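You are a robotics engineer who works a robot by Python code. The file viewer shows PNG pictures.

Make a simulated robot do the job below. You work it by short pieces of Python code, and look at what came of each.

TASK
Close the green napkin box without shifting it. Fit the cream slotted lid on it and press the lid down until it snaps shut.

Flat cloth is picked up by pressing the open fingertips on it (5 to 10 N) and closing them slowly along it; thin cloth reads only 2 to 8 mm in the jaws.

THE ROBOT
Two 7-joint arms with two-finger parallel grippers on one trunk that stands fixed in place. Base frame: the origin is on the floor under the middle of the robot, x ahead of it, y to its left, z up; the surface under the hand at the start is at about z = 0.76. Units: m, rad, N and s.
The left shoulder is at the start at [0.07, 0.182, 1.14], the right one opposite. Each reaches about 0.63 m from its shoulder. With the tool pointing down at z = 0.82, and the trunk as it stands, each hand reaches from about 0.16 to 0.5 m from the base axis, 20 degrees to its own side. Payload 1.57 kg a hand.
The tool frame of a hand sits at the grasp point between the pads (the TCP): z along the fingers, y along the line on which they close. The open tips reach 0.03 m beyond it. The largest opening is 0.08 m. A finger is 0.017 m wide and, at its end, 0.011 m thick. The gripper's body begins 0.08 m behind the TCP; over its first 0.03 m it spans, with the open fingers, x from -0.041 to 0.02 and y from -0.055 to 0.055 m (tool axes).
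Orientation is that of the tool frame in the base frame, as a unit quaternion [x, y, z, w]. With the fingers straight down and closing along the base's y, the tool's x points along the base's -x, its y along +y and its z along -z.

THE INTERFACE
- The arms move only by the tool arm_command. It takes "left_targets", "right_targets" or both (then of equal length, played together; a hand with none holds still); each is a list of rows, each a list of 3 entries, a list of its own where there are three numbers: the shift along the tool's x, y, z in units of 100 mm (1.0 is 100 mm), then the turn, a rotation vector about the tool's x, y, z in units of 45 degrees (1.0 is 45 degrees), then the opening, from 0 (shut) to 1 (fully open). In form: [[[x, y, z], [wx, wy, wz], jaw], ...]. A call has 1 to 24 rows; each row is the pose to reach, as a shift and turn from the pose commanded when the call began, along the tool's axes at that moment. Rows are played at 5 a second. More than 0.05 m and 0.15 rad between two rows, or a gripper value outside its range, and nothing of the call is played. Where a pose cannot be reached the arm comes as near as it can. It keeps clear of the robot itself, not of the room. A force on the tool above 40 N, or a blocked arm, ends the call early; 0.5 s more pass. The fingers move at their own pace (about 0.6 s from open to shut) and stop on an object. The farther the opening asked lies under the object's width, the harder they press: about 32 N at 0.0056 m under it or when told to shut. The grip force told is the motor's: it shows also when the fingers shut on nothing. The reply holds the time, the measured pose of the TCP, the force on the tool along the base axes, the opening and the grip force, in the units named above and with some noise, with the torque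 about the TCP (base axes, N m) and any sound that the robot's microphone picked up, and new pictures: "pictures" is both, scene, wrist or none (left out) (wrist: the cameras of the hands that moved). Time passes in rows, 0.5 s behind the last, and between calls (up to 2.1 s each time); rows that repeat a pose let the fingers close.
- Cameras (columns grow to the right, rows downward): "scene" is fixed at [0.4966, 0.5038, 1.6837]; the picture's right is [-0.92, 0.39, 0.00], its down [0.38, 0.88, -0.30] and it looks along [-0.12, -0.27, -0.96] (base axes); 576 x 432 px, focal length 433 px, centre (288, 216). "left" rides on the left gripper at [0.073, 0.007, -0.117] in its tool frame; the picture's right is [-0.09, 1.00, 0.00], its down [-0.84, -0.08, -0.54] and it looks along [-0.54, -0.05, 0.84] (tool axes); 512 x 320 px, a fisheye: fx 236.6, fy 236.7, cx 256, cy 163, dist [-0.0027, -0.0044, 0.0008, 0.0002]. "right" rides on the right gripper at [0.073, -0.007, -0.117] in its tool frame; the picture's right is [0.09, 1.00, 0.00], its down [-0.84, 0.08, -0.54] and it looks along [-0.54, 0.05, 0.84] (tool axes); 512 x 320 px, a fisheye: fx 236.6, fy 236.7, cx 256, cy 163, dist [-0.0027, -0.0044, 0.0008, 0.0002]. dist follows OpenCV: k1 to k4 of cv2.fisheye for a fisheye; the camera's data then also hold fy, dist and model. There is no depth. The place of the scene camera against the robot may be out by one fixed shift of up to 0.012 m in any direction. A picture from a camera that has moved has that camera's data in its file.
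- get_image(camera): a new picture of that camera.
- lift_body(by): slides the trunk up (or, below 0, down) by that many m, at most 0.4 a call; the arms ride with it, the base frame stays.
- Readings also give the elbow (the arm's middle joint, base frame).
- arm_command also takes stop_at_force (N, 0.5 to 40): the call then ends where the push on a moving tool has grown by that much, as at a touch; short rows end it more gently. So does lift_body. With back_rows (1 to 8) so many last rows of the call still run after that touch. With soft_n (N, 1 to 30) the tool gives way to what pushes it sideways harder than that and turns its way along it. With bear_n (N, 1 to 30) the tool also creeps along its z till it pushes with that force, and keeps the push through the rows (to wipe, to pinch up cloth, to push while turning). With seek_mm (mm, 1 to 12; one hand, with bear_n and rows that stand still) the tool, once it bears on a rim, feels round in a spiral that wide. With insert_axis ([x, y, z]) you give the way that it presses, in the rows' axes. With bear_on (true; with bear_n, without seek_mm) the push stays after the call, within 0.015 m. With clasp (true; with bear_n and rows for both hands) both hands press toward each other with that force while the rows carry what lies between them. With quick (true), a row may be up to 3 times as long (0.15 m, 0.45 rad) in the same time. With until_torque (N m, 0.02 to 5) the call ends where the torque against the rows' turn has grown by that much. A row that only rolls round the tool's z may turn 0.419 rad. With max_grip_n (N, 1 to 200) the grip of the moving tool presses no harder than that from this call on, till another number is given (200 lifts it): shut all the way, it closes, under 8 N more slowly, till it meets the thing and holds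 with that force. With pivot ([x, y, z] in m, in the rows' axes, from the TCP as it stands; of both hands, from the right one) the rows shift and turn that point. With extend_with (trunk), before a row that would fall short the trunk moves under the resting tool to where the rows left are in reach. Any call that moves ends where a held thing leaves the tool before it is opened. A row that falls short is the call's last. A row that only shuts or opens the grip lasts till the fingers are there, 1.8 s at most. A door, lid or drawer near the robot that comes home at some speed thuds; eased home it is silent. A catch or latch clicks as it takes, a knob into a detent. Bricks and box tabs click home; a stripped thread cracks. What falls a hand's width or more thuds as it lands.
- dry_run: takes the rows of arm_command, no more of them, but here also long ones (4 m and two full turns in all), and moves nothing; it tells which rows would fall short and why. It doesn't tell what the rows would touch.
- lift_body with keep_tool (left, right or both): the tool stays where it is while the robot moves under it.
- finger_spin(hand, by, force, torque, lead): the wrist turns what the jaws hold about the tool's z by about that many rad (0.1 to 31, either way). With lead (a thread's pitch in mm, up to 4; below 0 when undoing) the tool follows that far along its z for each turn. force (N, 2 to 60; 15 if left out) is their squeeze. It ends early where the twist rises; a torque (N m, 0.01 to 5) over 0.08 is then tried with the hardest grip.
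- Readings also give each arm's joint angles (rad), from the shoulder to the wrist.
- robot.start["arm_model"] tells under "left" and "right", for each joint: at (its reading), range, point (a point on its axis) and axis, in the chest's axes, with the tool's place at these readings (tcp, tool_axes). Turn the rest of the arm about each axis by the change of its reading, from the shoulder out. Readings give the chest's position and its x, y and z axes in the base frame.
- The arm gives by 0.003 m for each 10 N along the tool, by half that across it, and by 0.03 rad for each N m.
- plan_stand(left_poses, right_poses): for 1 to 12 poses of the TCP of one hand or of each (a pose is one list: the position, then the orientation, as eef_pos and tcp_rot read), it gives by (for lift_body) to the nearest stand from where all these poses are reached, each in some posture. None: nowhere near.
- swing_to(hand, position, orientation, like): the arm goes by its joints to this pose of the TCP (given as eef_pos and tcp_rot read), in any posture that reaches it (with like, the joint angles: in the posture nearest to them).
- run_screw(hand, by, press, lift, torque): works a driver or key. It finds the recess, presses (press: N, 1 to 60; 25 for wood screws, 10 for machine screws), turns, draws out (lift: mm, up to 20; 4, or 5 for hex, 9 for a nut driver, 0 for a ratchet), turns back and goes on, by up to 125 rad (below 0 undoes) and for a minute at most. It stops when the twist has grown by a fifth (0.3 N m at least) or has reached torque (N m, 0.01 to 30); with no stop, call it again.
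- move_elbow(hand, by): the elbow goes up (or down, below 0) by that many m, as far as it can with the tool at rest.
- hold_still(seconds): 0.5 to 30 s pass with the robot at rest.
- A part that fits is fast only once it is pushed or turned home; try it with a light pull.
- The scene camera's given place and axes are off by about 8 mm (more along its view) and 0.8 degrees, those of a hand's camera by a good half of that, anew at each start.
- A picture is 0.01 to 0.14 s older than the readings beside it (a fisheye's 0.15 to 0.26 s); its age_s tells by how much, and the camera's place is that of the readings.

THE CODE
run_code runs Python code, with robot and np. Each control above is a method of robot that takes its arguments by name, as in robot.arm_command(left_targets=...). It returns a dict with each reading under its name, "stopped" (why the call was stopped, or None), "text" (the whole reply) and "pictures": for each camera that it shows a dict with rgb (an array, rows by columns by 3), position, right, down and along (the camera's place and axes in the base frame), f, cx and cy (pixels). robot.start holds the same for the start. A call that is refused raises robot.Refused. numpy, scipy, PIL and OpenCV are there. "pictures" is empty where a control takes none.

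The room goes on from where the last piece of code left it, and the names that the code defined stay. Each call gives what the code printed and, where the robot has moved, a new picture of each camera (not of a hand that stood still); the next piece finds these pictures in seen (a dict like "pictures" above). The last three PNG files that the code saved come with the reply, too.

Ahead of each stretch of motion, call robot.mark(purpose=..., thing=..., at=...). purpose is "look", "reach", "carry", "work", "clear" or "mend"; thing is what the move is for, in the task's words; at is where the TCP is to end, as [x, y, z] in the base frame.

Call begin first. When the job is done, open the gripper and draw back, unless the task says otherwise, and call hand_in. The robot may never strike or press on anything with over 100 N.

Request:
begin()

```text
The code runs in /workdir/runs/start0.
t: 0.0
left_eef_pos: [0.2376, 0.3613, 1.0937]
left_tcp_rot: [0.001, 1.0, 0.0, 0.0]
left_wrist_force: [0.6, -0.6, -0.5]
left_torque: [-0.01, 0.0, -0.02]
left_finger_gap: 0.0802
left_finger_force: 0.0
left_joint angles: [0.49, 1.986, -0.047, 1.827, 2.072, -1.904, 0.229]
left_elbow: [0.045, 0.3826, 1.2279]
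right_eef_pos: [0.3267, 0.043, 1.0906]
right_tcp_rot: [0.0, 1.0, -0.001, 0.0]
right_wrist_force: [-1.2, 0.6, -0.2]
right_torque: [0.0, -0.04, -0.01]
right_finger_gap: 0.0798
right_finger_force: 0.1
right_joint angles: [1.944, -0.098, -1.286, 1.182, -1.302, 1.925, -1.759]
right_elbow: [0.2674, -0.139, 1.2266]
trunk travel left (down, up): [-0.778, 0.162]
chest position: [0.0027, 0.0023, 1.1417]
chest axes: [[1.0, 0.0, -0.0018], [0.0, 1.0, -0.0021], [0.0018, 0.0021, 1.0]]
at 0 s; pictures: scene, right, left
```

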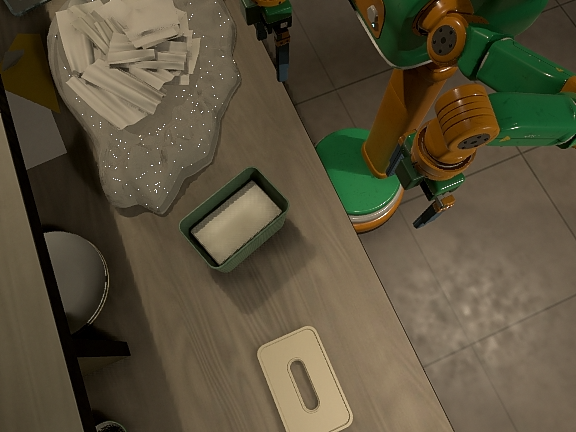

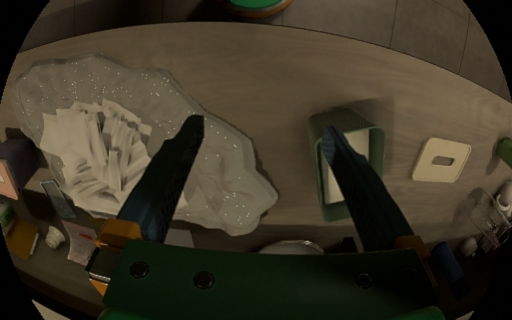

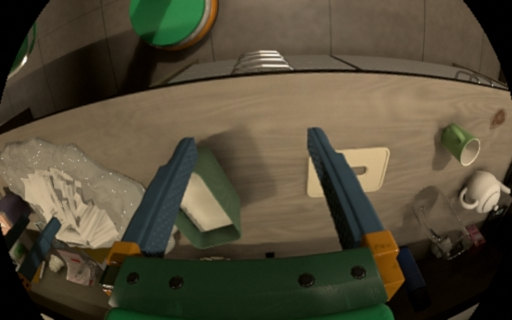

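```python
import cv2, json
from PIL import Image
s=robot.start
print(s.keys())
print(s['arm_model'])
P=s['pictures']
for k,v in P.items():
    print(k,{a:b for a,b in v.items() if a!='rgb'})
def crop(img,x0,y0,x1,y1,sc,name,gain=1.0):
    im=np.array(img)[y0:y1,x0:x1]
    im=cv2.resize(im,None,fx=sc,fy=sc,interpolation=cv2.INTER_CUBIC)
    im=np.clip(im.astype(float)*gain,0,255).astype(np.uint8)
    Image.fromarray(im).save(name)
crop(P['scene']['rgb'],160,150,310,300,7,'a.png',1.5)
crop(P['scene']['rgb'],235,310,375,432,7,'b.png',1.2)
crop(P['right']['rgb'],280,80,512,240,5,'c.png',1.6)
```

```text
dict_keys(['stopped', 'text', 't', 'left_eef_pos', 'left_tcp_rot', 'left_wrist_force', 'left_torque', 'left_finger_gap', 'left_finger_force', 'left_joint angles', 'left_elbow', 'right_eef_pos', 'right_tcp_rot', 'right_wrist_force', 'right_torque', 'right_finger_gap', 'right_finger_force', 'right_joint angles', 'right_elbow', 'trunk travel left (down, up)', 'chest position', 'chest axes', 'pictures', 'arm_model'])
{'left': {'at': [0.49079, 1.98636, -0.04695, 1.82753, 2.07118, -1.90503, 0.22846], 'range': [[-1.15192, 2.96706], [-0.40143, 2.56563], [-2.56563, 2.56563], [0.03491, 2.51327], [-2.86234, 2.86234], [-2.00713, 2.00713], [-3.00197, 3.00197]], 'point': [[0.0679, 0.1274, 0.0002], [0.0679, 0.1796, 0.0003], [0.0554, 0.2395, 0.0237], [0.0463, 0.3797, 0.0882], [0.1066, 0.3857, 0.1196], [0.2327, 0.3563, 0.1648], [0.2328, 0.3564, 0.1098]], 'axis': [[0.0, -1.0, -0.0021], [0.8811, -0.001, 0.473], [0.191, -0.9141, -0.3577], [0.391, 0.4051, -0.8265], [-0.9194, 0.2148, -0.3296], [-0.2261, -0.9741, -0.0039], [-0.0026, -0.0034, 1.0]], 'slides': [False, False, False, False, False, False, False], 'tcp': [0.2332, 0.357, -0.0452], 'tool_axes': [[-1.0, -0.0003, -0.0026], [-0.0003, 1.0, 0.0034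], [0.0026, 0.0034, -1.0]]}, 'right': {'at': [1.94465, -0.09687, -1.28648, 1.18211, -1.30219, 1.92475, -1.75982], 'range': [[-1.15192, 2.96706], [-0.40143, 2.56563], [-2.56563, 2.56563], [0.03491, 2.51327], [-2.86234, 2.86234], [-2.00713, 2.00713], [-3.00197, 3.00197]], 'point': [[0.0679, -0.1322, -0.0004], [0.0679, -0.1844, -0.0005], [0.1286, -0.1782, 0.0235], [0.2659, -0.1421, 0.0845], [0.298, -0.0889, 0.1127], [0.3221, 0.0372, 0.1607], [0.3223, 0.0374, 0.1057]], 'axis': [[0.0, -1.0, -0.0021], [0.3669, 0.002, -0.9302], [0.9259, 0.096, 0.3654], [-0.3269, -0.2811, 0.9023], [0.1758, 0.92, 0.3503], [-0.982, 0.1887, -0.0029], [0.0036, 0.0033, -1.0]], 'slides': [False, False, False, False, False, False, False], 'tcp': [0.3228, 0.0379, -0.0493], 'tool_axes': [[-1.0, 0.0008, -0.0036], [0.0007, 1.0, 0.0033], [0.0036, 0.0033, -1.0]]}}
scene {'position': array([0.4966, 0.5038, 1.6837]), 'right': array([-0.9192,  0.3937,  0.    ]), 'down': array([ 0.3761,  0.8781, -0.2957]), 'along': array([-0.1164, -0.2718, -0.9553]), 'f': 432.8, 'cx': 288.0, 'cy': 216.0, 'age_s': 0.099}
right {'position': array([0.2538, 0.0362, 1.2065]), 'right': array([-9.330e-02,  9.956e-01,  5.000e-04]), 'down': array([0.8373, 0.0782, 0.541 ]), 'along': array([ 0.5386,  0.0508, -0.841 ]), 'f': 236.6, 'cx': 256.0, 'cy': 163.0, 'fy': 236.7, 'dist': array([-0.0027, -0.0044,  0.0008,  0.0002]), 'model': 'fisheye', 'age_s': 0.194}
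left {'position': array([0.1644, 0.3687, 1.2119]), 'right': array([ 0.0915,  0.9958, -0.0029]), 'down': array([ 0.8379, -0.0754,  0.5406]), 'along': array([ 0.538 , -0.0519, -0.8413]), 'f': 236.6, 'cx': 256.0, 'cy': 163.0, 'fy': 236.7, 'dist': array([-0.0027, -0.0044,  0.0008,  0.0002]), 'model': 'fisheye', 'age_s': 0.248}
at 0 s; pictures: a.png, b.png, c.png
```

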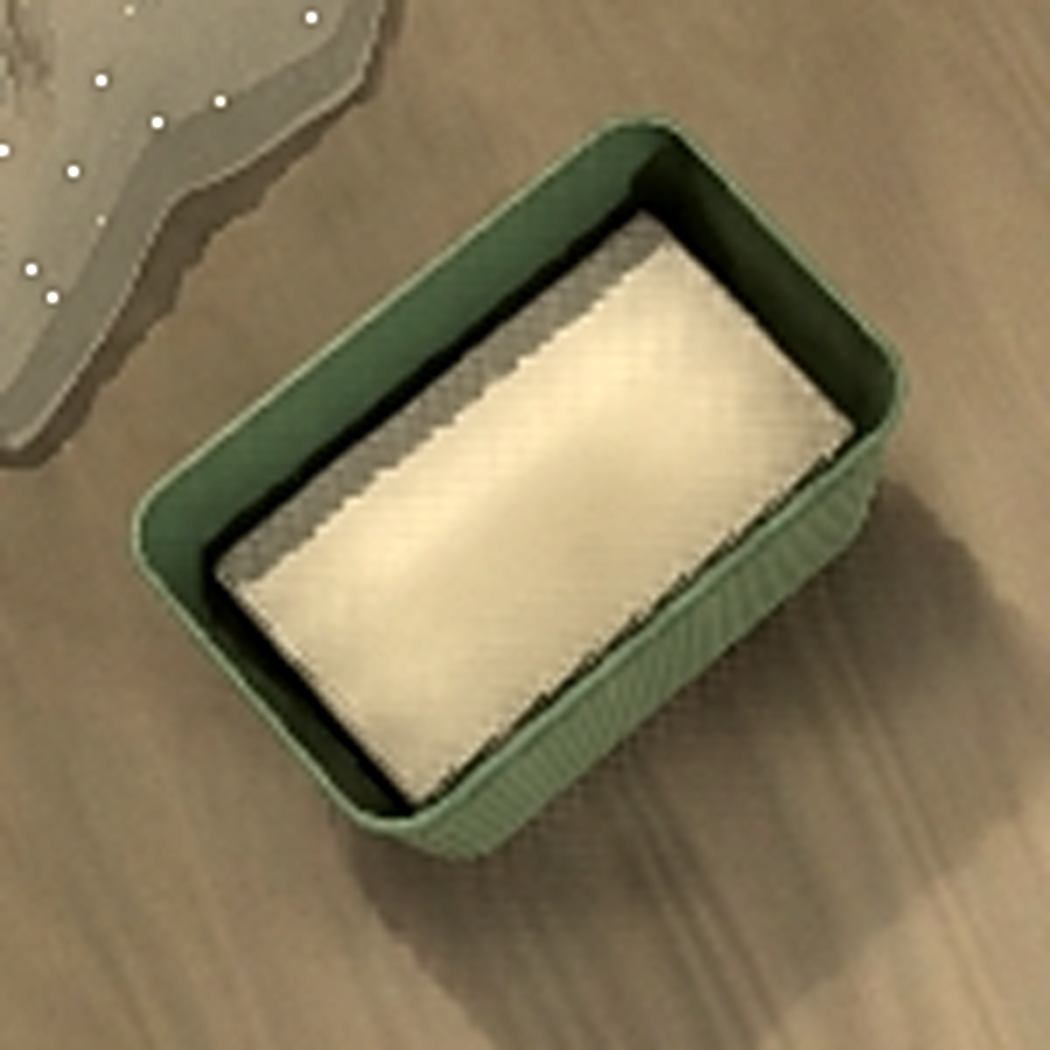

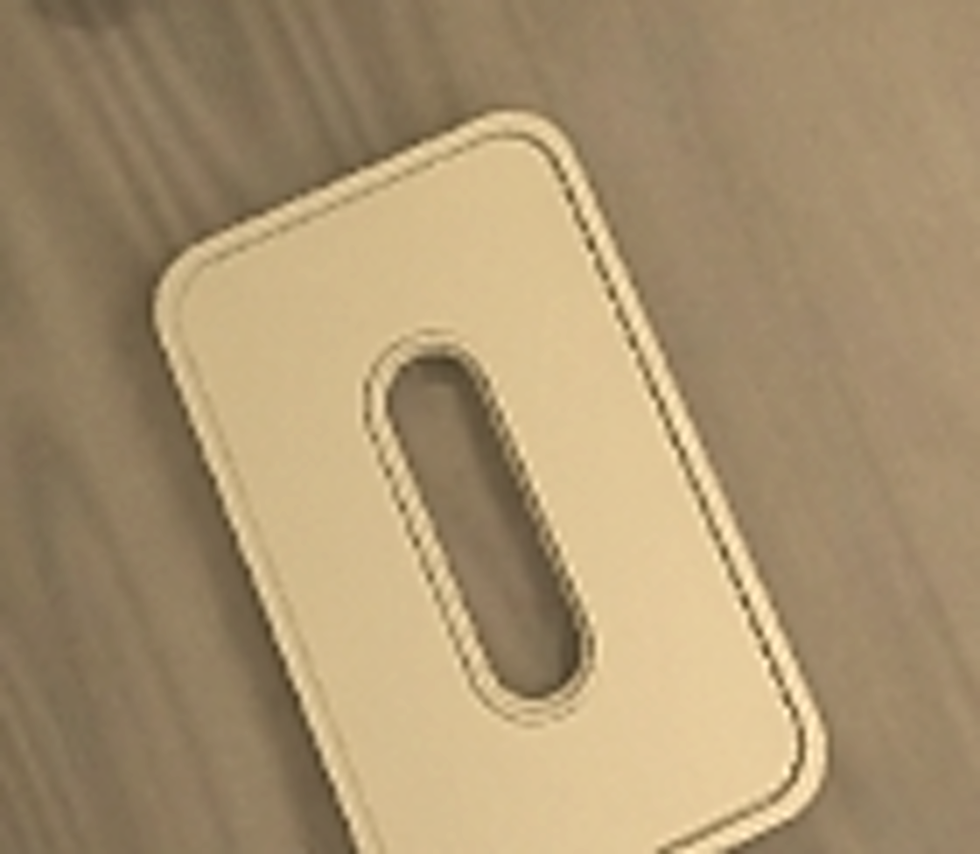

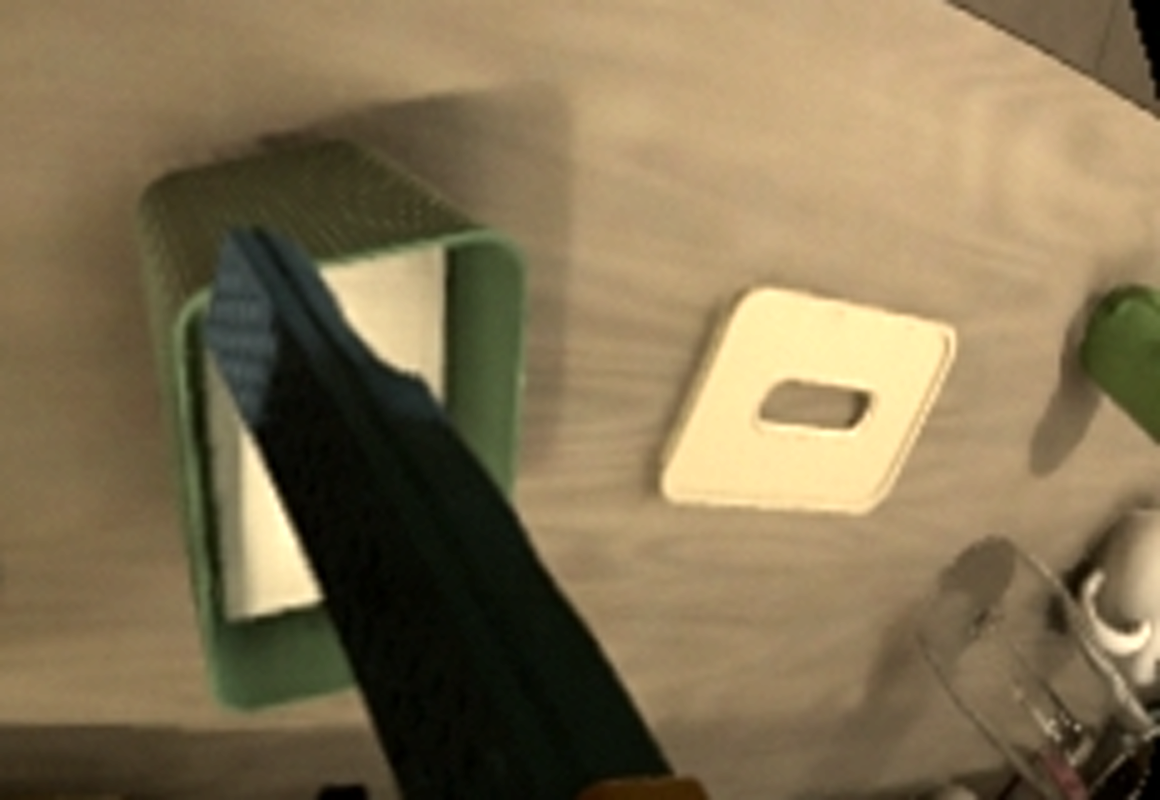

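```python
from scipy.spatial.transform import Rotation as R
from scipy.optimize import least_squares
def camR(c): return np.array([c['right'],c['down'],c['along']]).T
def ray(c,u,v):
    if c.get('model')=='fisheye':
        K=np.array([[c['f'],0,c['cx']],[0,c['fy'],c['cy']],[0,0,1.]])
        x=(u-c['cx'])/c['f']; y=(v-c['cy'])/c['fy']
        td=np.hypot(x,y); th=td; k=c['dist']
        for i in range(20):
            th=td/(1+k[0]*th**2+k[1]*th**4+k[2]*th**6+k[3]*th**8)
        d=np.array([np.sin(th)*x/td,np.sin(th)*y/td,np.cos(th)])
    else:
        d=np.array([(u-c['cx'])/c['f'],(v-c['cy'])/c['f'],1.])
    d=camR(c)@d
    return np.array(c['position']),d/np.linalg.norm(d)
def proj(c,X):
    X=np.atleast_2d(X)
    q=(X-c['position'])@camR(c)
    if c.get('model')=='fisheye':
        r=np.hypot(q[:,0],q[:,1]); th=np.arctan2(r,q[:,2]); k=c['dist']
        td=th*(1+k[0]*th**2+k[1]*th**4+k[2]*th**6+k[3]*th**8)
        return np.c_[c['cx']+c['f']*td*q[:,0]/r, c['cy']+c['fy']*td*q[:,1]/r]
    return np.c_[c['cx']+c['f']*q[:,0]/q[:,2], c['cy']+c['f']*q[:,1]/q[:,2]]
def onz(c,u,v,z):
    o,d=ray(c,u,v); return o+d*(z-o[2])/d[2]
def tri(obs):
    A=np.zeros((3,3));b=np.zeros(3)
    for c,u,v in obs:
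        o,d=ray(c,u,v); M=np.eye(3)-np.outer(d,d); A+=M;b+=M@o
    X=np.linalg.solve(A,b)
    return X,[np.round(proj(c,X)[0]-[u,v],1) for c,u,v in obs]
g=robot.get_image(camera='left'); print(g.keys())
def avg(cam,n=8):
    ims=[]
    for i in range(n):
        g=robot.get_image(camera=cam)
        p=g['pictures'][cam] if 'pictures' in g else g
        ims.append(p['rgb'].astype(float))
    p=dict(p); p['rgb']=np.mean(ims,0); return p
A={k:avg(k) for k in ['scene','left','right']}
for k,v in A.items():
    print(k,{a:b for a,b in v.items() if a!='rgb'})
crop(A['left']['rgb'],160,120,410,260,5,'a.png',1.5)
crop(A['right']['rgb'],290,95,490,235,6,'b.png',1.5)
crop(A['scene']['rgb'],0,0,576,432,2,'c.png',1.5)
```

```text
dict_keys(['stopped', 'text', 'taken', 'pictures'])
scene {'position': array([0.4966, 0.5038, 1.6837]), 'right': array([-0.9192,  0.3937,  0.    ]), 'down': array([ 0.3761,  0.8781, -0.2957]), 'along': array([-0.1164, -0.2718, -0.9553]), 'f': 432.8, 'cx': 288.0, 'cy': 216.0, 'age_s': 0.099}
left {'position': array([0.1644, 0.3687, 1.2119]), 'right': array([ 0.0915,  0.9958, -0.0029]), 'down': array([ 0.8379, -0.0754,  0.5406]), 'along': array([ 0.538 , -0.0519, -0.8413]), 'f': 236.6, 'cx': 256.0, 'cy': 163.0, 'fy': 236.7, 'dist': array([-0.0027, -0.0044,  0.0008,  0.0002]), 'model': 'fisheye', 'age_s': 0.248}
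right {'position': array([0.2538, 0.0362, 1.2065]), 'right': array([-9.330e-02,  9.956e-01,  5.000e-04]), 'down': array([0.8373, 0.0782, 0.541 ]), 'along': array([ 0.5386,  0.0508, -0.841 ]), 'f': 236.6, 'cx': 256.0, 'cy': 163.0, 'fy': 236.7, 'dist': array([-0.0027, -0.0044,  0.0008,  0.0002]), 'model': 'fisheye', 'age_s': 0.194}
at 0 s; pictures: a.png, b.png, c.png
```

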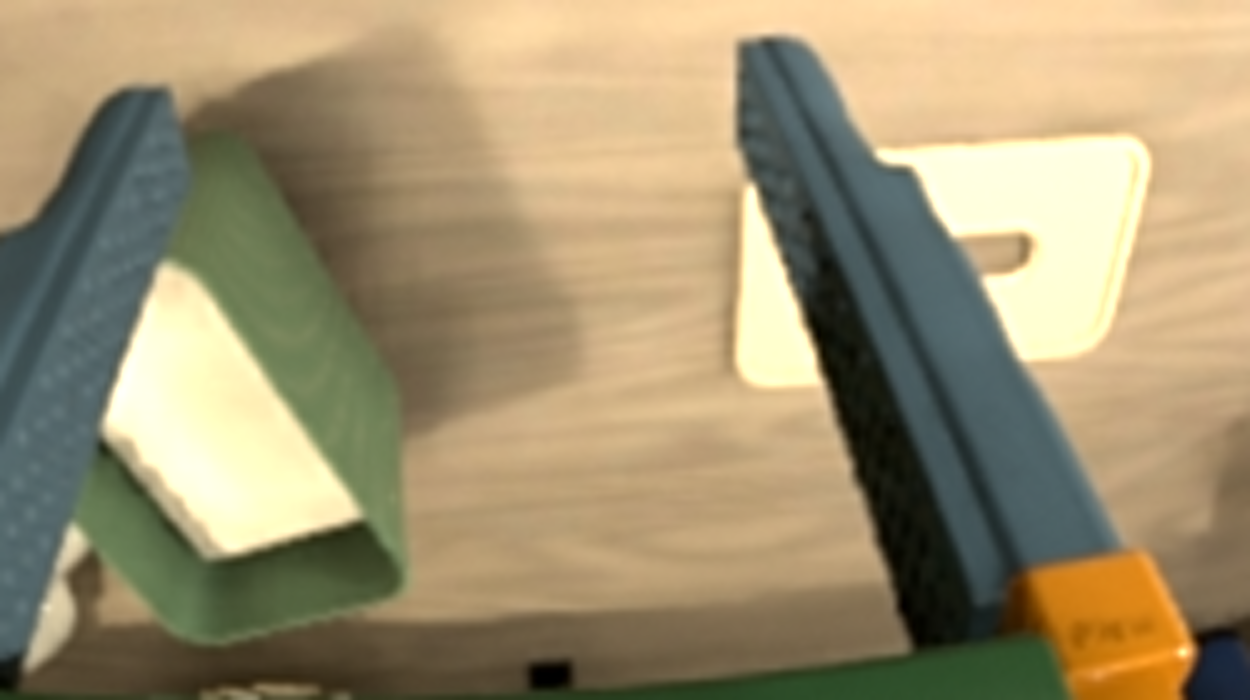

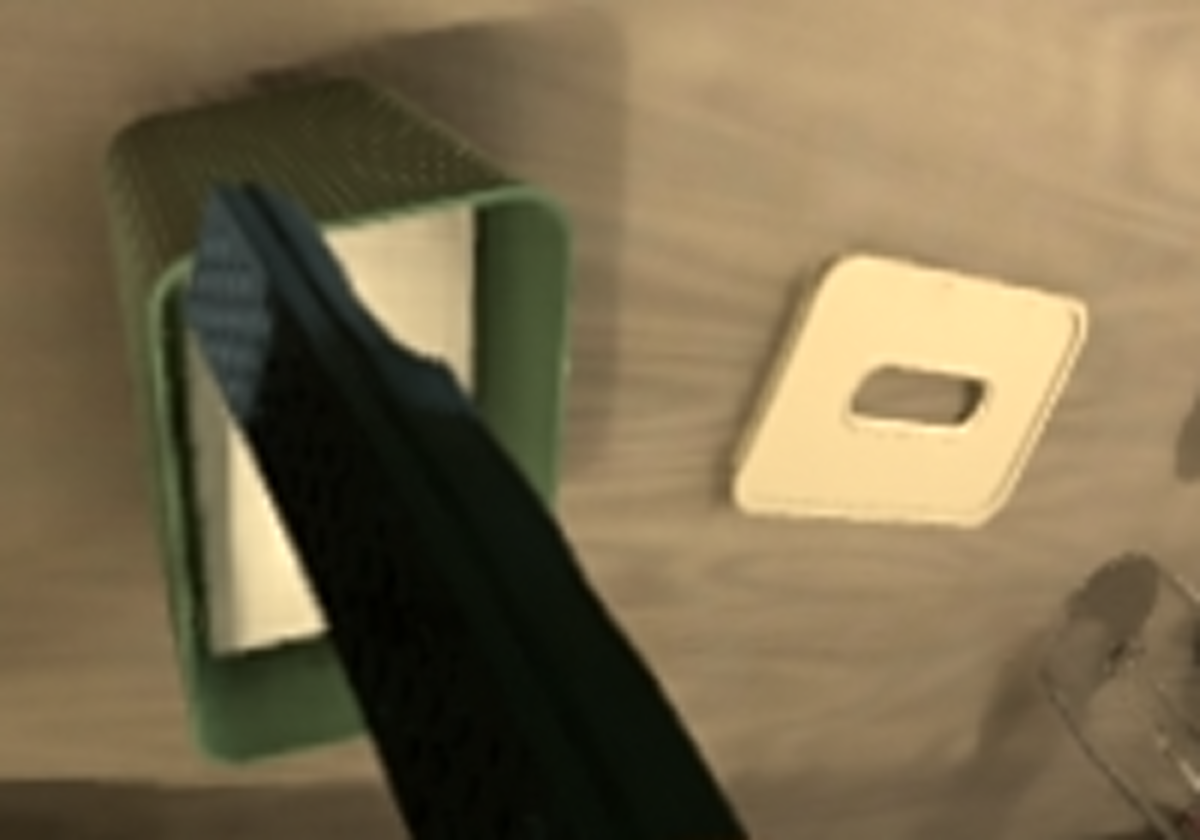

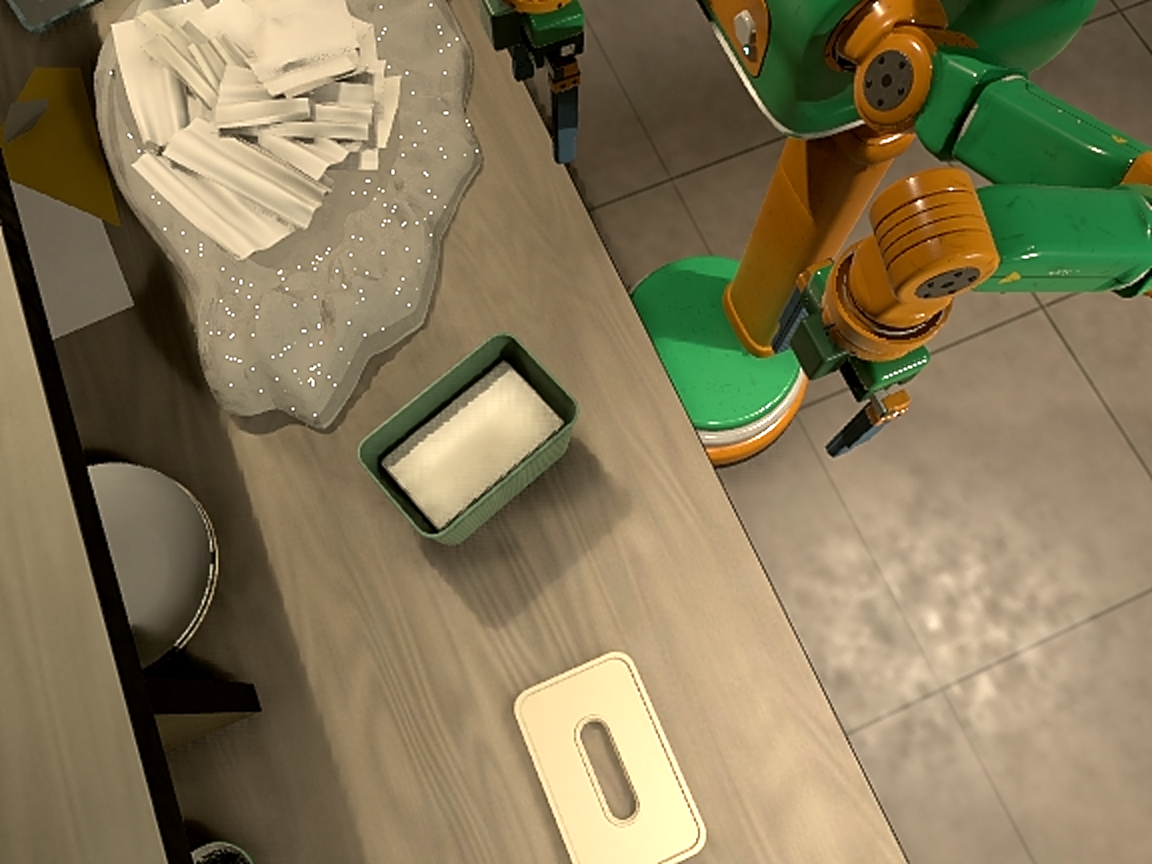

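```python
S,L,Rr=A['scene'],A['left'],A['right']
def sb(x,y): return (S,160+x/7,150+y/7)
def sl(x,y): return (S,235+x/7,310+y/7)
def lp(x,y): return (L,160+x/5,120+y/5)
def rp(x,y): return (Rr,290+x/6,95+y/6)
np.set_printoptions(precision=4,suppress=True)
print('slot c',tri([sl(484,528),rp(917,396)]))
print('slot far end',tri([sl(553,697),rp(976,402),lp(1031,250)]))
print('lid corner near-left',tri([sl(820,780),rp(1085,303),lp(1145,142)]))
print('lid corner far-right',tri([sl(162,280),rp(738,508),lp(742,378)]))
print('box near-left',tri([sb(903,385),rp(556,196)]))
print('box far-right',tri([sb(133,535),rp(210,756),lp(205,642)]))
print('box far-left',tri([sb(385,832),lp(402,590)]))
print('box near-right',tri([sb(645,115),rp(162,275)]))
for z in (0.76,0.77,0.78):
    print(z,[onz(*sl(x,y),z) for x,y in [(484,528),(415,358),(553,697),(162,280),(540,118),(820,780)]])
```

```text
slot c (array([0.4863, 0.5811, 0.7682]), [array([4.1, 0.1]), array([-1.8,  2. ])])
slot far end (array([0.4867, 0.6194, 0.7722]), [array([ 2.1, -4.4]), array([-3.1,  3. ]), array([ 4.7, -1.5])])
lid corner near-left (array([0.4263, 0.6683, 0.7753]), [array([ 3.2, -4.1]), array([-3.3,  3.9]), array([ 4.1, -2. ])])
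lid corner far-right (array([0.5444, 0.4738, 0.7835]), [array([ 1.9, -4.6]), array([-3.2,  1.7]), array([ 5.5, -0.1])])
box near-left (array([0.3814, 0.2575, 0.8771]), [array([3.6, 0.3]), array([-2.6,  3.1])])
box far-right (array([0.5955, 0.2079, 0.883 ]), [array([ 1.3, -3.1]), array([-1.8,  2.3]), array([ 3.5, -1.2])])
box far-left (array([0.5655, 0.3064, 0.8798]), [array([-2. , -4.8]), array([ 4.4, -1. ])])
box near-right (array([0.4201, 0.1493, 0.8712]), [array([1.9, 0.6]), array([-1.7,  1.7])])
0.76 [array([0.4936, 0.5785, 0.76  ]), array([0.4934, 0.5287, 0.76  ]), array([0.4937, 0.6266, 0.76  ]), array([0.5526, 0.4799, 0.76  ]), array([0.4327, 0.4815, 0.76  ]), array([0.4341, 0.6752, 0.76  ])]
0.77 [array([0.4937, 0.5777, 0.77  ]), array([0.4935, 0.5284, 0.77  ]), array([0.4937, 0.6253, 0.77  ]), array([0.552 , 0.4802, 0.77  ]), array([0.4334, 0.4817, 0.77  ]), array([0.4348, 0.6734, 0.77  ])]
0.78 [array([0.4937, 0.5769, 0.78  ]), array([0.4935, 0.5281, 0.78  ]), array([0.4938, 0.6239, 0.78  ]), array([0.5514, 0.4804, 0.78  ]), array([0.4341, 0.482 , 0.78  ]), array([0.4355, 0.6715, 0.78  ])]
at 0 s; pictures: none, as the robot has not moved
```

```python
def rect(c,x0,x1,y0,y1,z,res=0.0004,gain=1.3):
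    # picture: up=+x, left=+y
    xs=np.arange(x1,x0,-res); ys=np.arange(y1,y0,-res)
    X,Y=np.meshgrid(xs,ys,indexing='ij')
    uv=proj(c,np.c_[X.ravel(),Y.ravel(),np.full(X.size,z)])-0.5
    im=cv2.remap(np.asarray(c['rgb'],np.float32),uv[:,0].reshape(X.shape).astype(np.float32),uv[:,1].reshape(X.shape).astype(np.float32),cv2.INTER_CUBIC)
    return np.clip(im*gain,0,255).astype(np.uint8)
def rrect(cx,cy,z,yaw,a,b,r,n=12,m=5):
    pts=[];nor=[]
    for k,(sx,sy) in enumerate([(1,1),(-1,1),(-1,-1),(1,-1)]):
        for t in (np.arange(m)+0.5)/m:
            an=(k+t)*np.pi/2
            pts.append([sx*(a-r)+r*np.cos(an),sy*(b-r)+r*np.sin(an)]);nor.append([np.cos(an),np.sin(an)])
        for t in (np.arange(n)+0.5)/n:
            if k==0: pts.append([(a-r)*(1-2*t),b]);nor.append([0,1])
            if k==1: pts.append([-a,(b-r)*(1-2*t)]);nor.append([-1,0])
            if k==2: pts.append([-(a-r)*(1-2*t),-b]);nor.append([0,-1])
            if k==3: pts.append([a,-(b-r)*(1-2*t)]);nor.append([1,0])
    Q=np.array([[np.cos(yaw),-np.sin(yaw)],[np.sin(yaw),np.cos(yaw)]])
    p=np.array(pts)@Q.T+[cx,cy]; nn=np.array(nor)@Q.T
    return np.c_[p,np.full(len(p),z)],np.c_[nn,np.zeros(len(p))]
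from scipy.ndimage import map_coordinates, gaussian_filter1d
def edges(c,X,N,feat,sign,w=3.0,thr=3):
    F=feat(np.asarray(c['rgb'],float))
    T=np.cross([0,0,1.],N)
    uv=proj(c,X); t=proj(c,X+1e-4*T)-uv; t/=np.linalg.norm(t,axis=1)[:,None]
    n=np.c_[t[:,1],-t[:,0]]; o=proj(c,X+1e-4*N)-uv; n*=np.sign((n*o).sum(1))[:,None]
    ss=np.arange(-w-1,w+1.01,0.1); out=[]
    for i in range(len(X)):
        p=uv[i]+ss[:,None]*n[i]
        if p.min()<1 or p[:,0].max()>F.shape[1]-1 or p[:,1].max()>F.shape[0]-1: continue
        pr=map_coordinates(F,[p[:,1]-0.5,p[:,0]-0.5],order=1)
        gr=sign*gaussian_filter1d(pr,4,order=1)*10
        j=10+np.argmax(gr[10:-10])
        if gr[j]>thr and 10<j<len(ss)-11: out.append((i,p[j],n[i],gr[j]))
    return out
lum=lambda I:I.mean(2)
grn=lambda I:(I[...,1]-I[...,0])
def fit1(c,p0,feat,sign,free,w=3,thr=3,sel=None,it=3):
    p=np.array(p0,float)
    for k in range(it):
        X,N=rrect(*p); E=edges(c,X,N,feat,sign,w if k==0 else 1.5,thr)
        if sel is not None: E=[e for e in E if sel(e)]
        I=[e[0] for e in E];U=np.array([e[1] for e in E]);Nn=np.array([e[2] for e in E])
        def res(q):
            pp=p.copy();pp[free]=q
            return ((proj(c,rrect(*pp)[0][I])-U)*Nn).sum(1)
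        r=least_squares(res,p[free],loss='soft_l1',f_scale=0.3,x_scale=0.001); p[free]=r.x
    return p,len(E),np.median(abs(r.fun))
lid0=fit1(S,[0.4937,0.5777,0.772,np.pi/2,0.102,0.063,0.018],lum,-1,[0,1,3,4,5,6]);print(lid0)
slot0=fit1(S,[0.4937,0.5777,0.772,np.pi/2,0.05,0.016,0.0155],lum,1,[0,1,3,4,5]);print(slot0)
bc=np.mean([onz(*sb(x,y),0.877) for x,y in [(903,385),(133,535),(385,832),(645,115)]],0);print(bc)
box0=fit1(S,[bc[0],bc[1],0.877,0.29,0.102,0.063,0.018],grn,-1,[0,1,3,4,5,6],w=4,thr=1);print(box0)
Image.fromarray(np.hstack([rect(c,0.40,0.58,0.45,0.70,0.772,0.0005,1.1) for c in (S,L,Rr)])).save('a.png')
Image.fromarray(np.hstack([rect(c,0.35,0.63,0.12,0.34,0.877,0.0005,1.6) for c in (S,L,Rr)])).save('b.png')
```

```text
(array([0.4934, 0.5767, 0.772 , 1.5703, 0.1018, 0.065 , 0.0203]), 50, np.float64(0.09587353109599378))
(array([0.4918, 0.5765, 0.772 , 1.5653, 0.0479, 0.0153, 0.0155]), 67, np.float64(0.08362602520525257))
[0.4943 0.2325 0.877 ]
(array([0.4938, 0.2335, 0.877 , 0.3271, 0.0999, 0.0634, 0.0212]), 65, np.float64(0.09772060019732855))
at 0 s; pictures: a.png, b.png
```

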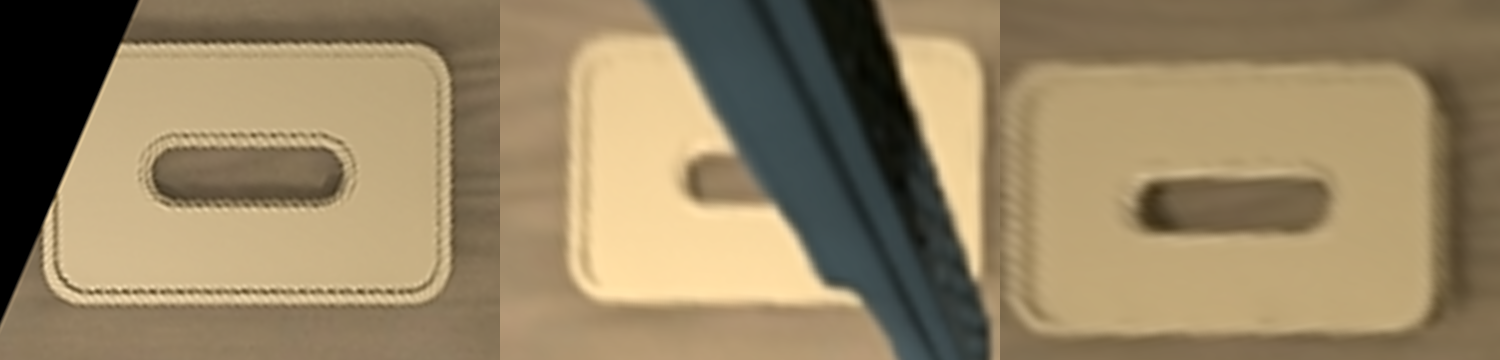

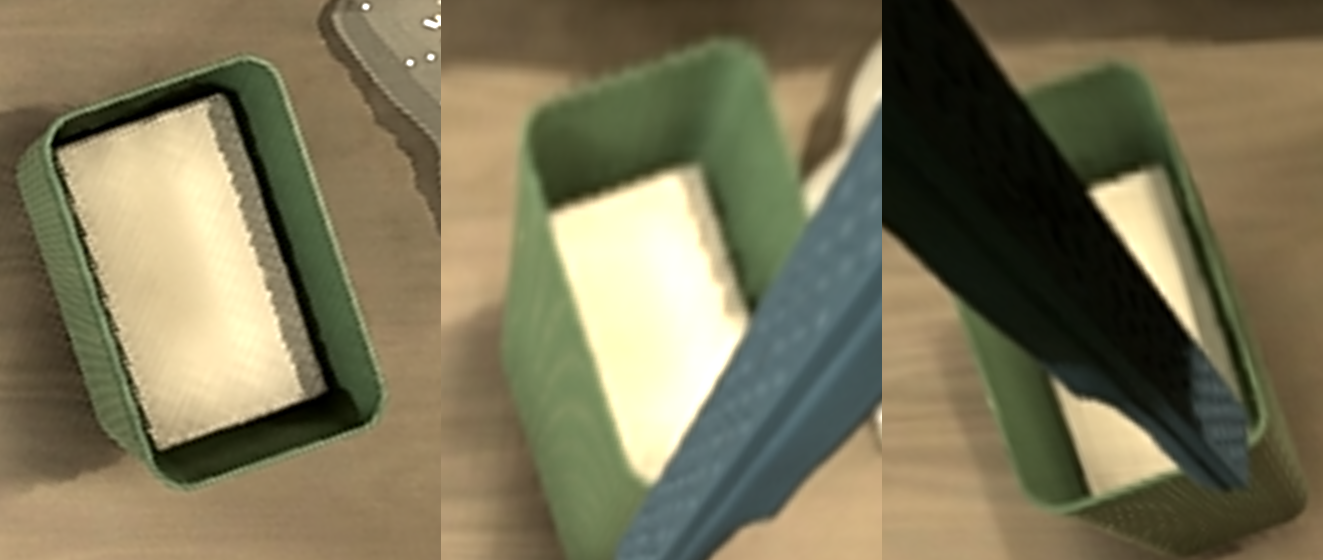

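```python
AM=s['arm_model']
def fk(q,hand='left',allp=False):
    m=AM[hand]; Rm=np.eye(3); t=np.zeros(3); pts=[]
    for i in range(7):
        p=np.array(m['point'][i]); a=np.array(m['axis'][i]); a=a/np.linalg.norm(a)
        pts.append(Rm@p+t)
        Ri=R.from_rotvec(a*(q[i]-m['at'][i])).as_matrix()
        t=Rm@(p-Ri@p)+t; Rm=Rm@Ri
    T=Rm@np.array(m['tcp'])+t; Ro=Rm@np.array(m['tool_axes']).T
    return (T,Ro,pts) if allp else (T,Ro)
chest0=np.array(s['chest position'])
def ik(p,Ro,dz=0,q0=None,hand='left'):
    m=AM[hand]; lo,hi=np.array(m['range']).T
    q0=np.clip(np.array(m['at']) if q0 is None else q0,lo+1e-3,hi-1e-3)
    def res(q):
        T,Rr_=fk(q,hand)
        return np.r_[T+chest0+[0,0,dz]-p,0.2*R.from_matrix(Ro.T@Rr_).as_rotvec(),0.0005*(q-q0)]
    r=least_squares(res,q0,bounds=(lo,hi)); return r.x,np.linalg.norm(r.fun[:6])
R0=np.diag([-1.,1,-1])
def ori(az,tilt,roll=0): # tool leans so that fingers point toward azimuth az; closing axis level
    return R.from_euler('z',az,degrees=True).as_matrix()@R.from_euler('y',-tilt,degrees=True).as_matrix()@R0@R.from_euler('z',roll,degrees=True).as_matrix()
def pose(p,Ro): return [float(x) for x in p]+[float(x) for x in R.from_matrix(Ro).as_quat()]
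for tilt in (35,38,40,43,46,50):
    Ro=ori(0,tilt); tip=np.array([0.489,0.502,0.766]); p=tip-0.03*Ro[:,2]
    out=[]
    for dz in (-0.1,-0.15,-0.2,-0.25):
        q,e=ik(p,Ro,dz); out.append(round(e,4))
    print(tilt,p,out,ik(p,Ro,-0.2)[0], robot.plan_stand(left_poses=[pose(p,Ro)])['text'])
```

```text
35 [0.4718 0.502  0.7906] [np.float64(0.0079), np.float64(0.0031), np.float64(0.0027), np.float64(0.0063)] [ 1.5209  0.9224 -0.7371  0.2164  1.2161 -1.2521 -0.8114] by: None
38 [0.4705 0.502  0.7896] [np.float64(0.0042), np.float64(0.0001), np.float64(0.0), np.float64(0.001)] [ 1.3348  1.0165 -0.6152  0.4588  1.2563 -1.2534 -0.7213] by: None
40 [0.4697 0.502  0.789 ] [np.float64(0.002), np.float64(0.0), np.float64(0.0), np.float64(0.0)] [ 1.2107  1.0667 -0.542   0.5894  1.2957 -1.2316 -0.6745] by: None
43 [0.4685 0.502  0.7879] [np.float64(0.0001), np.float64(0.0), np.float64(0.0), np.float64(0.0)] [ 1.0555  1.1212 -0.4586  0.7189  1.3641 -1.1781 -0.6384] by: None
46 [0.4674 0.502  0.7868] [np.float64(0.0), np.float64(0.0), np.float64(0.0), np.float64(0.0)] [ 0.9121  1.1643 -0.3862  0.8127  1.4381 -1.1104 -0.6232] by: None
50 [0.466  0.502  0.7853] [np.float64(0.0), np.float64(0.0), np.float64(0.0), np.float64(0.0)] [ 0.7267  1.2093 -0.2943  0.9057  1.5426 -1.0067 -0.6274] by: -0.2
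at 0 s; pictures: scene
```

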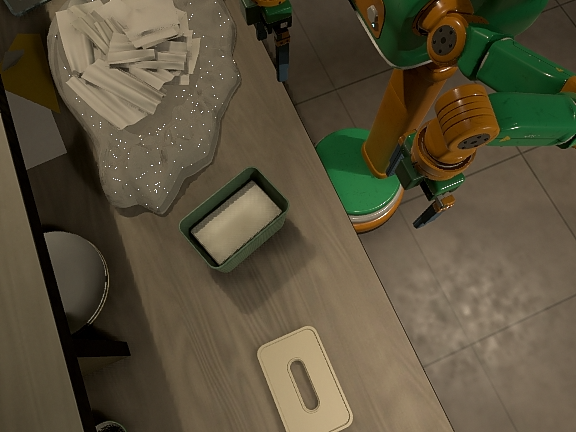

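```python
cmd={'left':[np.array(s['left_eef_pos']),R.from_quat(s['left_tcp_rot']).as_matrix()],'right':[np.array(s['right_eef_pos']),R.from_quat(s['right_tcp_rot']).as_matrix()]}
def row(p,Ro,jaw,hand='left',base=None):
    p0,Q0=cmd[hand] if base is None else base
    return [[float(x) for x in Q0.T@(p-p0)/0.1],[float(x) for x in R.from_matrix(Q0.T@Ro).as_rotvec()/(np.pi/4)],float(jaw)]
for tilt in (38,41,44,47,50):
    Ro=ori(0,tilt); tip=np.array([0.489,0.502,0.766+0.19]); p=tip-0.03*Ro[:,2]
    print(tilt,robot.dry_run(left_targets=[row(p,Ro,1)])['text'])
yb=np.degrees(0.327); ub=np.array([np.cos(0.327),np.sin(0.327),0])
for tilt in (41,45,50):
    Ro=ori(yb-90,tilt); tip=np.array([0.49,0.2335,0.872])-0.075*ub; p=tip-0.03*Ro[:,2]
    for dz in (0,-0.1,-0.15,-0.19):
        print(tilt,dz,ik(p,Ro,dz),robot.dry_run(left_targets=[row(p-[0,0,dz],Ro,1)])['text'])
```

```text
38 left hand would fall short: row 1 (row 1: joint 1 at its end (1 is at the shoulder); short by 0.006 m and 0.017 rad; another posture of the arm reaches the last pose; with extend_with the robot looks for a place from which the rows are in reach)
41 every row is in reach
44 every row is in reach
47 every row is in reach
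50 every row is in reach
41 0 (array([ 0.6042,  0.9299, -0.4316,  1.338 ,  1.6673, -1.417 , -1.1955]), np.float64(5.447951639560061e-06)) every row is in reach
41 -0.1 (array([ 0.8585,  0.9823, -0.393 ,  1.4327,  1.7187, -1.6529, -0.9579]), np.float64(5.074640031084418e-06)) every row is in reach
41 -0.15 (array([ 1.0557,  0.9555, -0.4055,  1.3892,  1.7274, -1.7918, -0.865 ]), np.float64(5.7510453708034265e-06)) every row is in reach
41 -0.19 (array([ 1.2379,  0.9111, -0.4308,  1.3089,  1.7197, -1.9037, -0.8084]), np.float64(6.7302799573482955e-06)) every row is in reach
45 0 (array([ 0.563 ,  0.9202, -0.3862,  1.2868,  1.7237, -1.41  , -1.2755]), np.float64(5.796895300450588e-06)) every row is in reach
45 -0.1 (array([ 0.794 ,  0.994 , -0.3452,  1.4113,  1.7722, -1.6183, -1.0132]), np.float64(5.021421110563441e-06)) every row is in reach
45 -0.15 (array([ 0.9877,  0.9769, -0.3578,  1.3814,  1.7789, -1.75  , -0.9072]), np.float64(5.593569763835271e-06)) every row is in reach
45 -0.19 (array([ 1.1707,  0.9385, -0.3836,  1.3124,  1.7697, -1.8601, -0.8387]), np.float64(6.499042784098754e-06)) every row is in reach
50 0 (array([ 0.5233,  0.897 , -0.3322,  1.2097,  1.7875, -1.4175, -1.3782]), np.float64(6.396972790822959e-06)) every row is in reach
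50 -0.1 (array([ 0.7163,  0.9978, -0.2859,  1.3771,  1.8374, -1.5851, -1.0862]), np.float64(5.007504651146589e-06)) every row is in reach
50 -0.15 (array([ 0.9008,  0.9954, -0.2979,  1.3657,  1.8439, -1.7025, -0.965 ]), np.float64(5.397994718030848e-06)) every row is in reach
50 -0.19 (array([ 1.0822,  0.9667, -0.3244,  1.3118,  1.834 , -1.8066, -0.8822]), np.float64(6.197550051196337e-06)) every row is in reach
at 0 s; pictures: scene
```

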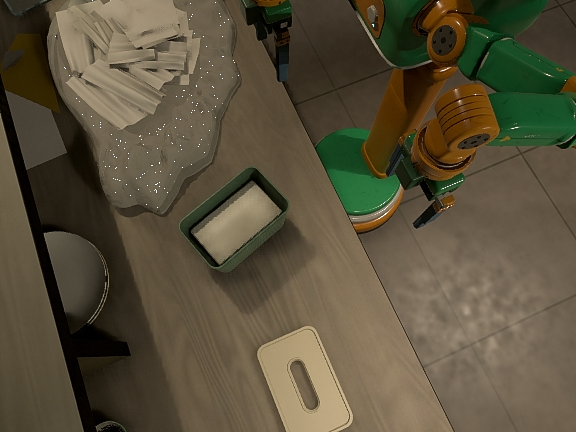

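```python
views=[]
def snap(cams,r,tag):
    out={}
    for k in cams:
        c=avg(k,6); c['name']=k; c['tag']=tag
        if k!='scene':
            c['tcp']=np.array(r[k+'_eef_pos']); c['rot']=R.from_quat(r[k+'_tcp_rot']).as_matrix()
        c['read']={a:b for a,b in r.items() if a not in('pictures','arm_model')}
        views.append(c); out[k]=c
    return out
V0=snap(['scene','left','right'],s,'start')
robot.mark(purpose='reach',thing='cream slotted lid',at=[0.469,0.502,0.788])
r=robot.lift_body(by=-0.16); print(r['text'])
V1=snap(['scene','left','right'],r,'low')
crop(V1['left']['rgb'],0,0,512,320,2.5,'a.png',1.2)
crop(V1['right']['rgb'],0,0,512,320,2.5,'b.png',1.5)
```

```text
t: 2.5
left_eef_pos: [0.2369, 0.3616, 0.9334]
left_tcp_rot: [0.001, 1.0, -0.001, 0.0]
left_wrist_force: [0.7, 0.6, 0.1]
left_torque: [0.03, 0.0, 0.01]
left_finger_gap: 0.0802
left_finger_force: 0.0
left_joint angles: [0.492, 1.99, -0.049, 1.826, 2.073, -1.906, 0.225]
left_elbow: [0.0456, 0.3813, 1.0673]
right_eef_pos: [0.3272, 0.0422, 0.9307]
right_tcp_rot: [0.0, 1.0, -0.001, -0.001]
right_wrist_force: [-0.2, -0.1, 0.2]
right_torque: [-0.01, 0.04, 0.01]
right_finger_gap: 0.0798
right_finger_force: 0.2
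right_joint angles: [1.943, -0.099, -1.283, 1.178, -1.306, 1.929, -1.761]
right_elbow: [0.2667, -0.1392, 1.0645]
trunk travel left (down, up): [-0.618, 0.322]
chest position: [0.0012, 0.0021, 0.9799]
chest axes: [[1.0, 0.0, -0.0017], [0.0, 1.0, -0.0021], [0.0017, 0.0021, 1.0]]
at 2 s; pictures: scene, right, left, a.png, b.png
```

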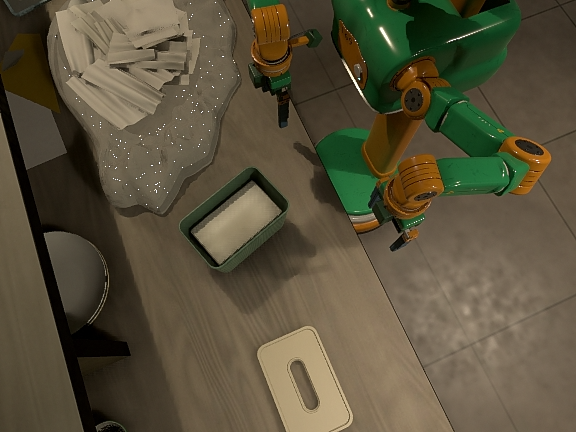

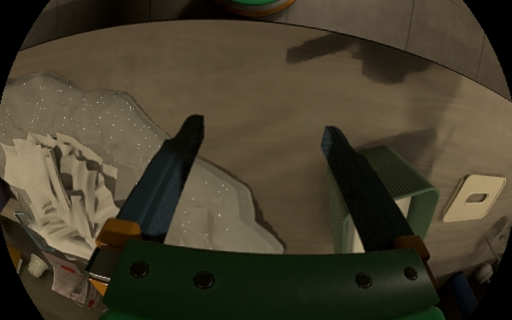

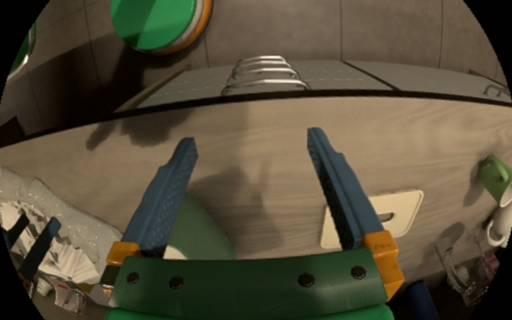

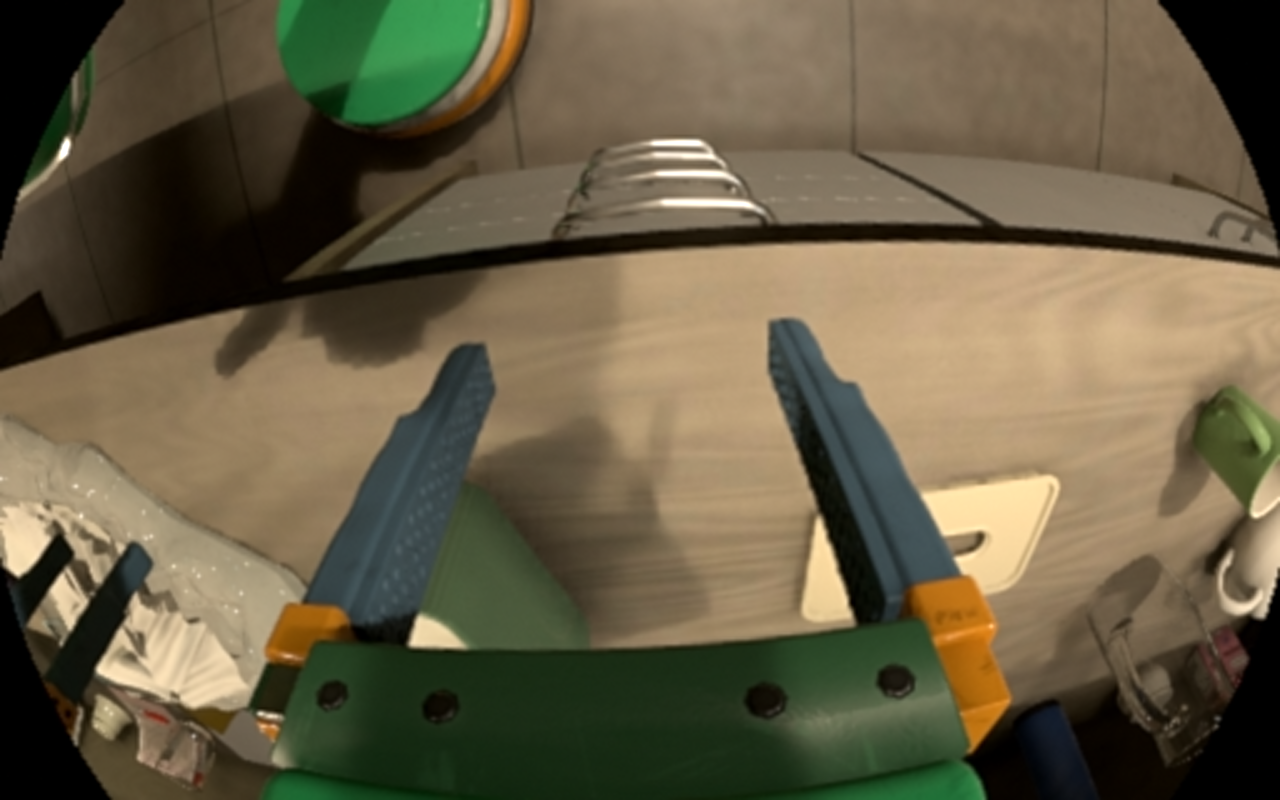

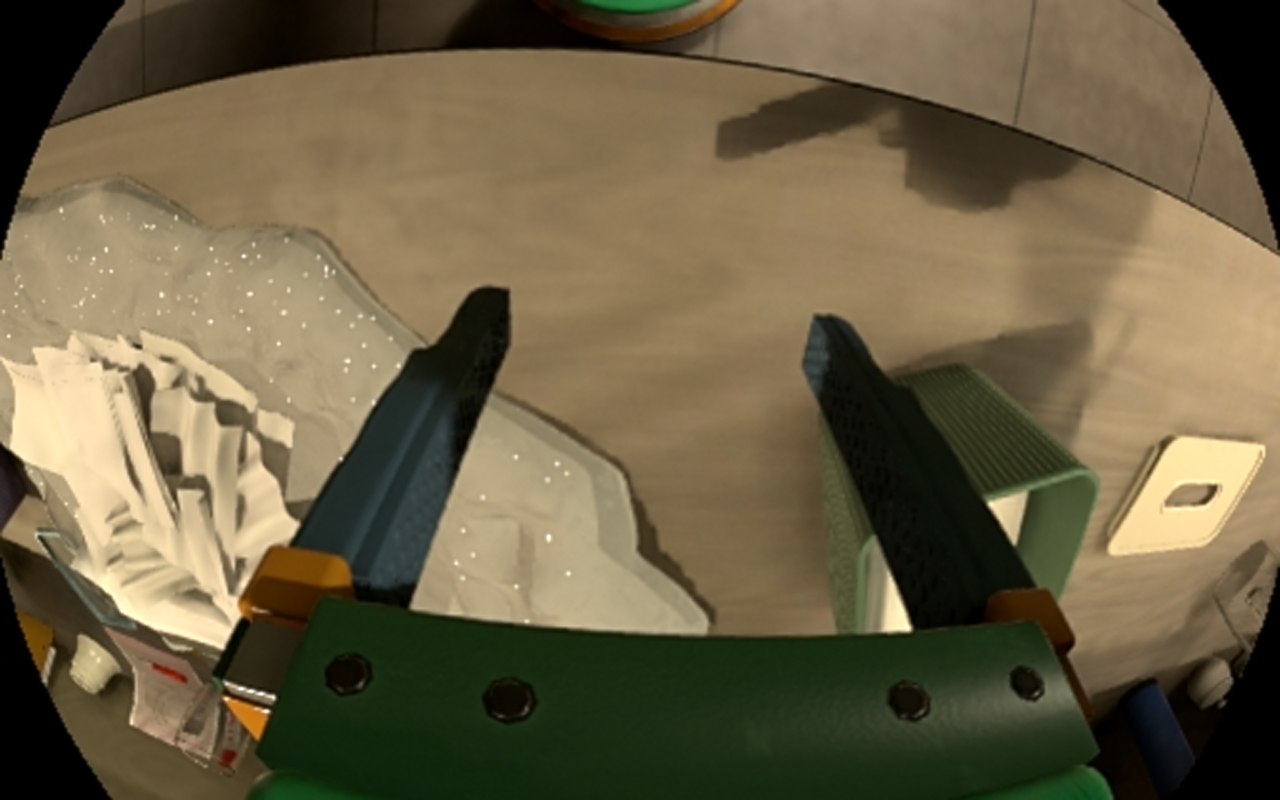

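```python
for h in cmd: cmd[h][0]=cmd[h][0]+[0,0,-0.16]
jaws={'left':1.0,'right':1.0}
from scipy.spatial.transform import Slerp
def line(p0,Q0,j0,p1,Q1,j1,n,ease=True):
    sl_=Slerp([0,1],R.from_matrix([Q0,Q1])); out=[]
    for i in range(1,n+1):
        t=i/n
        if ease: t=0.5*t+0.5*(3*t*t-2*t**3)
        out.append((p0+(p1-p0)*t,sl_(min(t,1)).as_matrix(),j0+(j1-j0)*t))
    return out
def play(path,hand='left',dry=False,**kw):
    rows=[row(p,Q,j,hand) for p,Q,j in path]
    if dry: return robot.dry_run(**{hand+'_targets':rows})['text']
    r=robot.arm_command(**{hand+'_targets':rows},**kw)
    if r['stopped']:
        cmd[hand]=[np.array(r[hand+'_eef_pos']),R.from_quat(r[hand+'_tcp_rot']).as_matrix()]
    else:
        cmd[hand]=[path[-1][0].copy(),path[-1][1].copy()]
    jaws[hand]=path[-1][2]
    return r
def to(p,Q,j,n,hand='left',ease=True): return line(cmd[hand][0],cmd[hand][1],jaws[hand],np.array(p,float),Q,j,n,ease)
Qg=ori(0,42)
pre=np.array([0.465,0.502,0.825])-0.03*Qg[:,2]
path=to(pre,Qg,1.0,9)
d=play(path,dry=True);print(d)
if d.startswith('every'):
    r=play(path);print(r['text'],pre)
    V2=snap(['scene','left','right'],r,'pre')
    crop(V2['left']['rgb'],130,60,512,280,3.5,'a.png',1.1)
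    crop(V2['right']['rgb'],400,130,512,250,8,'b.png',1.5)
    crop(V2['scene']['rgb'],235,280,405,432,6,'c.png',1.3)
```

```text
every row is in reach
t: 5.7
left_eef_pos: [0.4424, 0.5007, 0.847]
left_tcp_rot: [-0.002, 0.934, 0.002, 0.358]
left_wrist_force: [-0.3, 0.2, -0.5]
left_torque: [-0.02, -0.01, 0.03]
left_finger_gap: 0.0802
left_finger_force: 0.0
left_joint angles: [-0.677, 1.836, 0.428, 0.995, 2.293, -0.822, -0.628]
left_elbow: [0.1227, 0.391, 1.0192]
right_eef_pos: [0.3274, 0.0424, 0.9303]
right_tcp_rot: [0.0, 1.0, -0.001, -0.001]
right_wrist_force: [-0.5, 0.1, 0.6]
right_torque: [0.01, 0.01, 0.01]
right_finger_gap: 0.0798
right_finger_force: 0.2
right_joint angles: [1.943, -0.098, -1.283, 1.183, -1.304, 1.929, -1.758]
right_elbow: [0.2665, -0.1357, 1.0633]
left joints allow a turn about the tool's z of: [2.443, -3.84]
trunk travel left (down, up): [-0.618, 0.322]
chest position: [0.0023, 0.0018, 0.98]
chest axes: [[1.0, 0.0, -0.0023], [0.0, 1.0, -0.0026], [0.0023, 0.0026, 1.0]] [0.4449 0.502  0.8473]
at 6 s; pictures: scene, left, a.png, b.png, c.png
```

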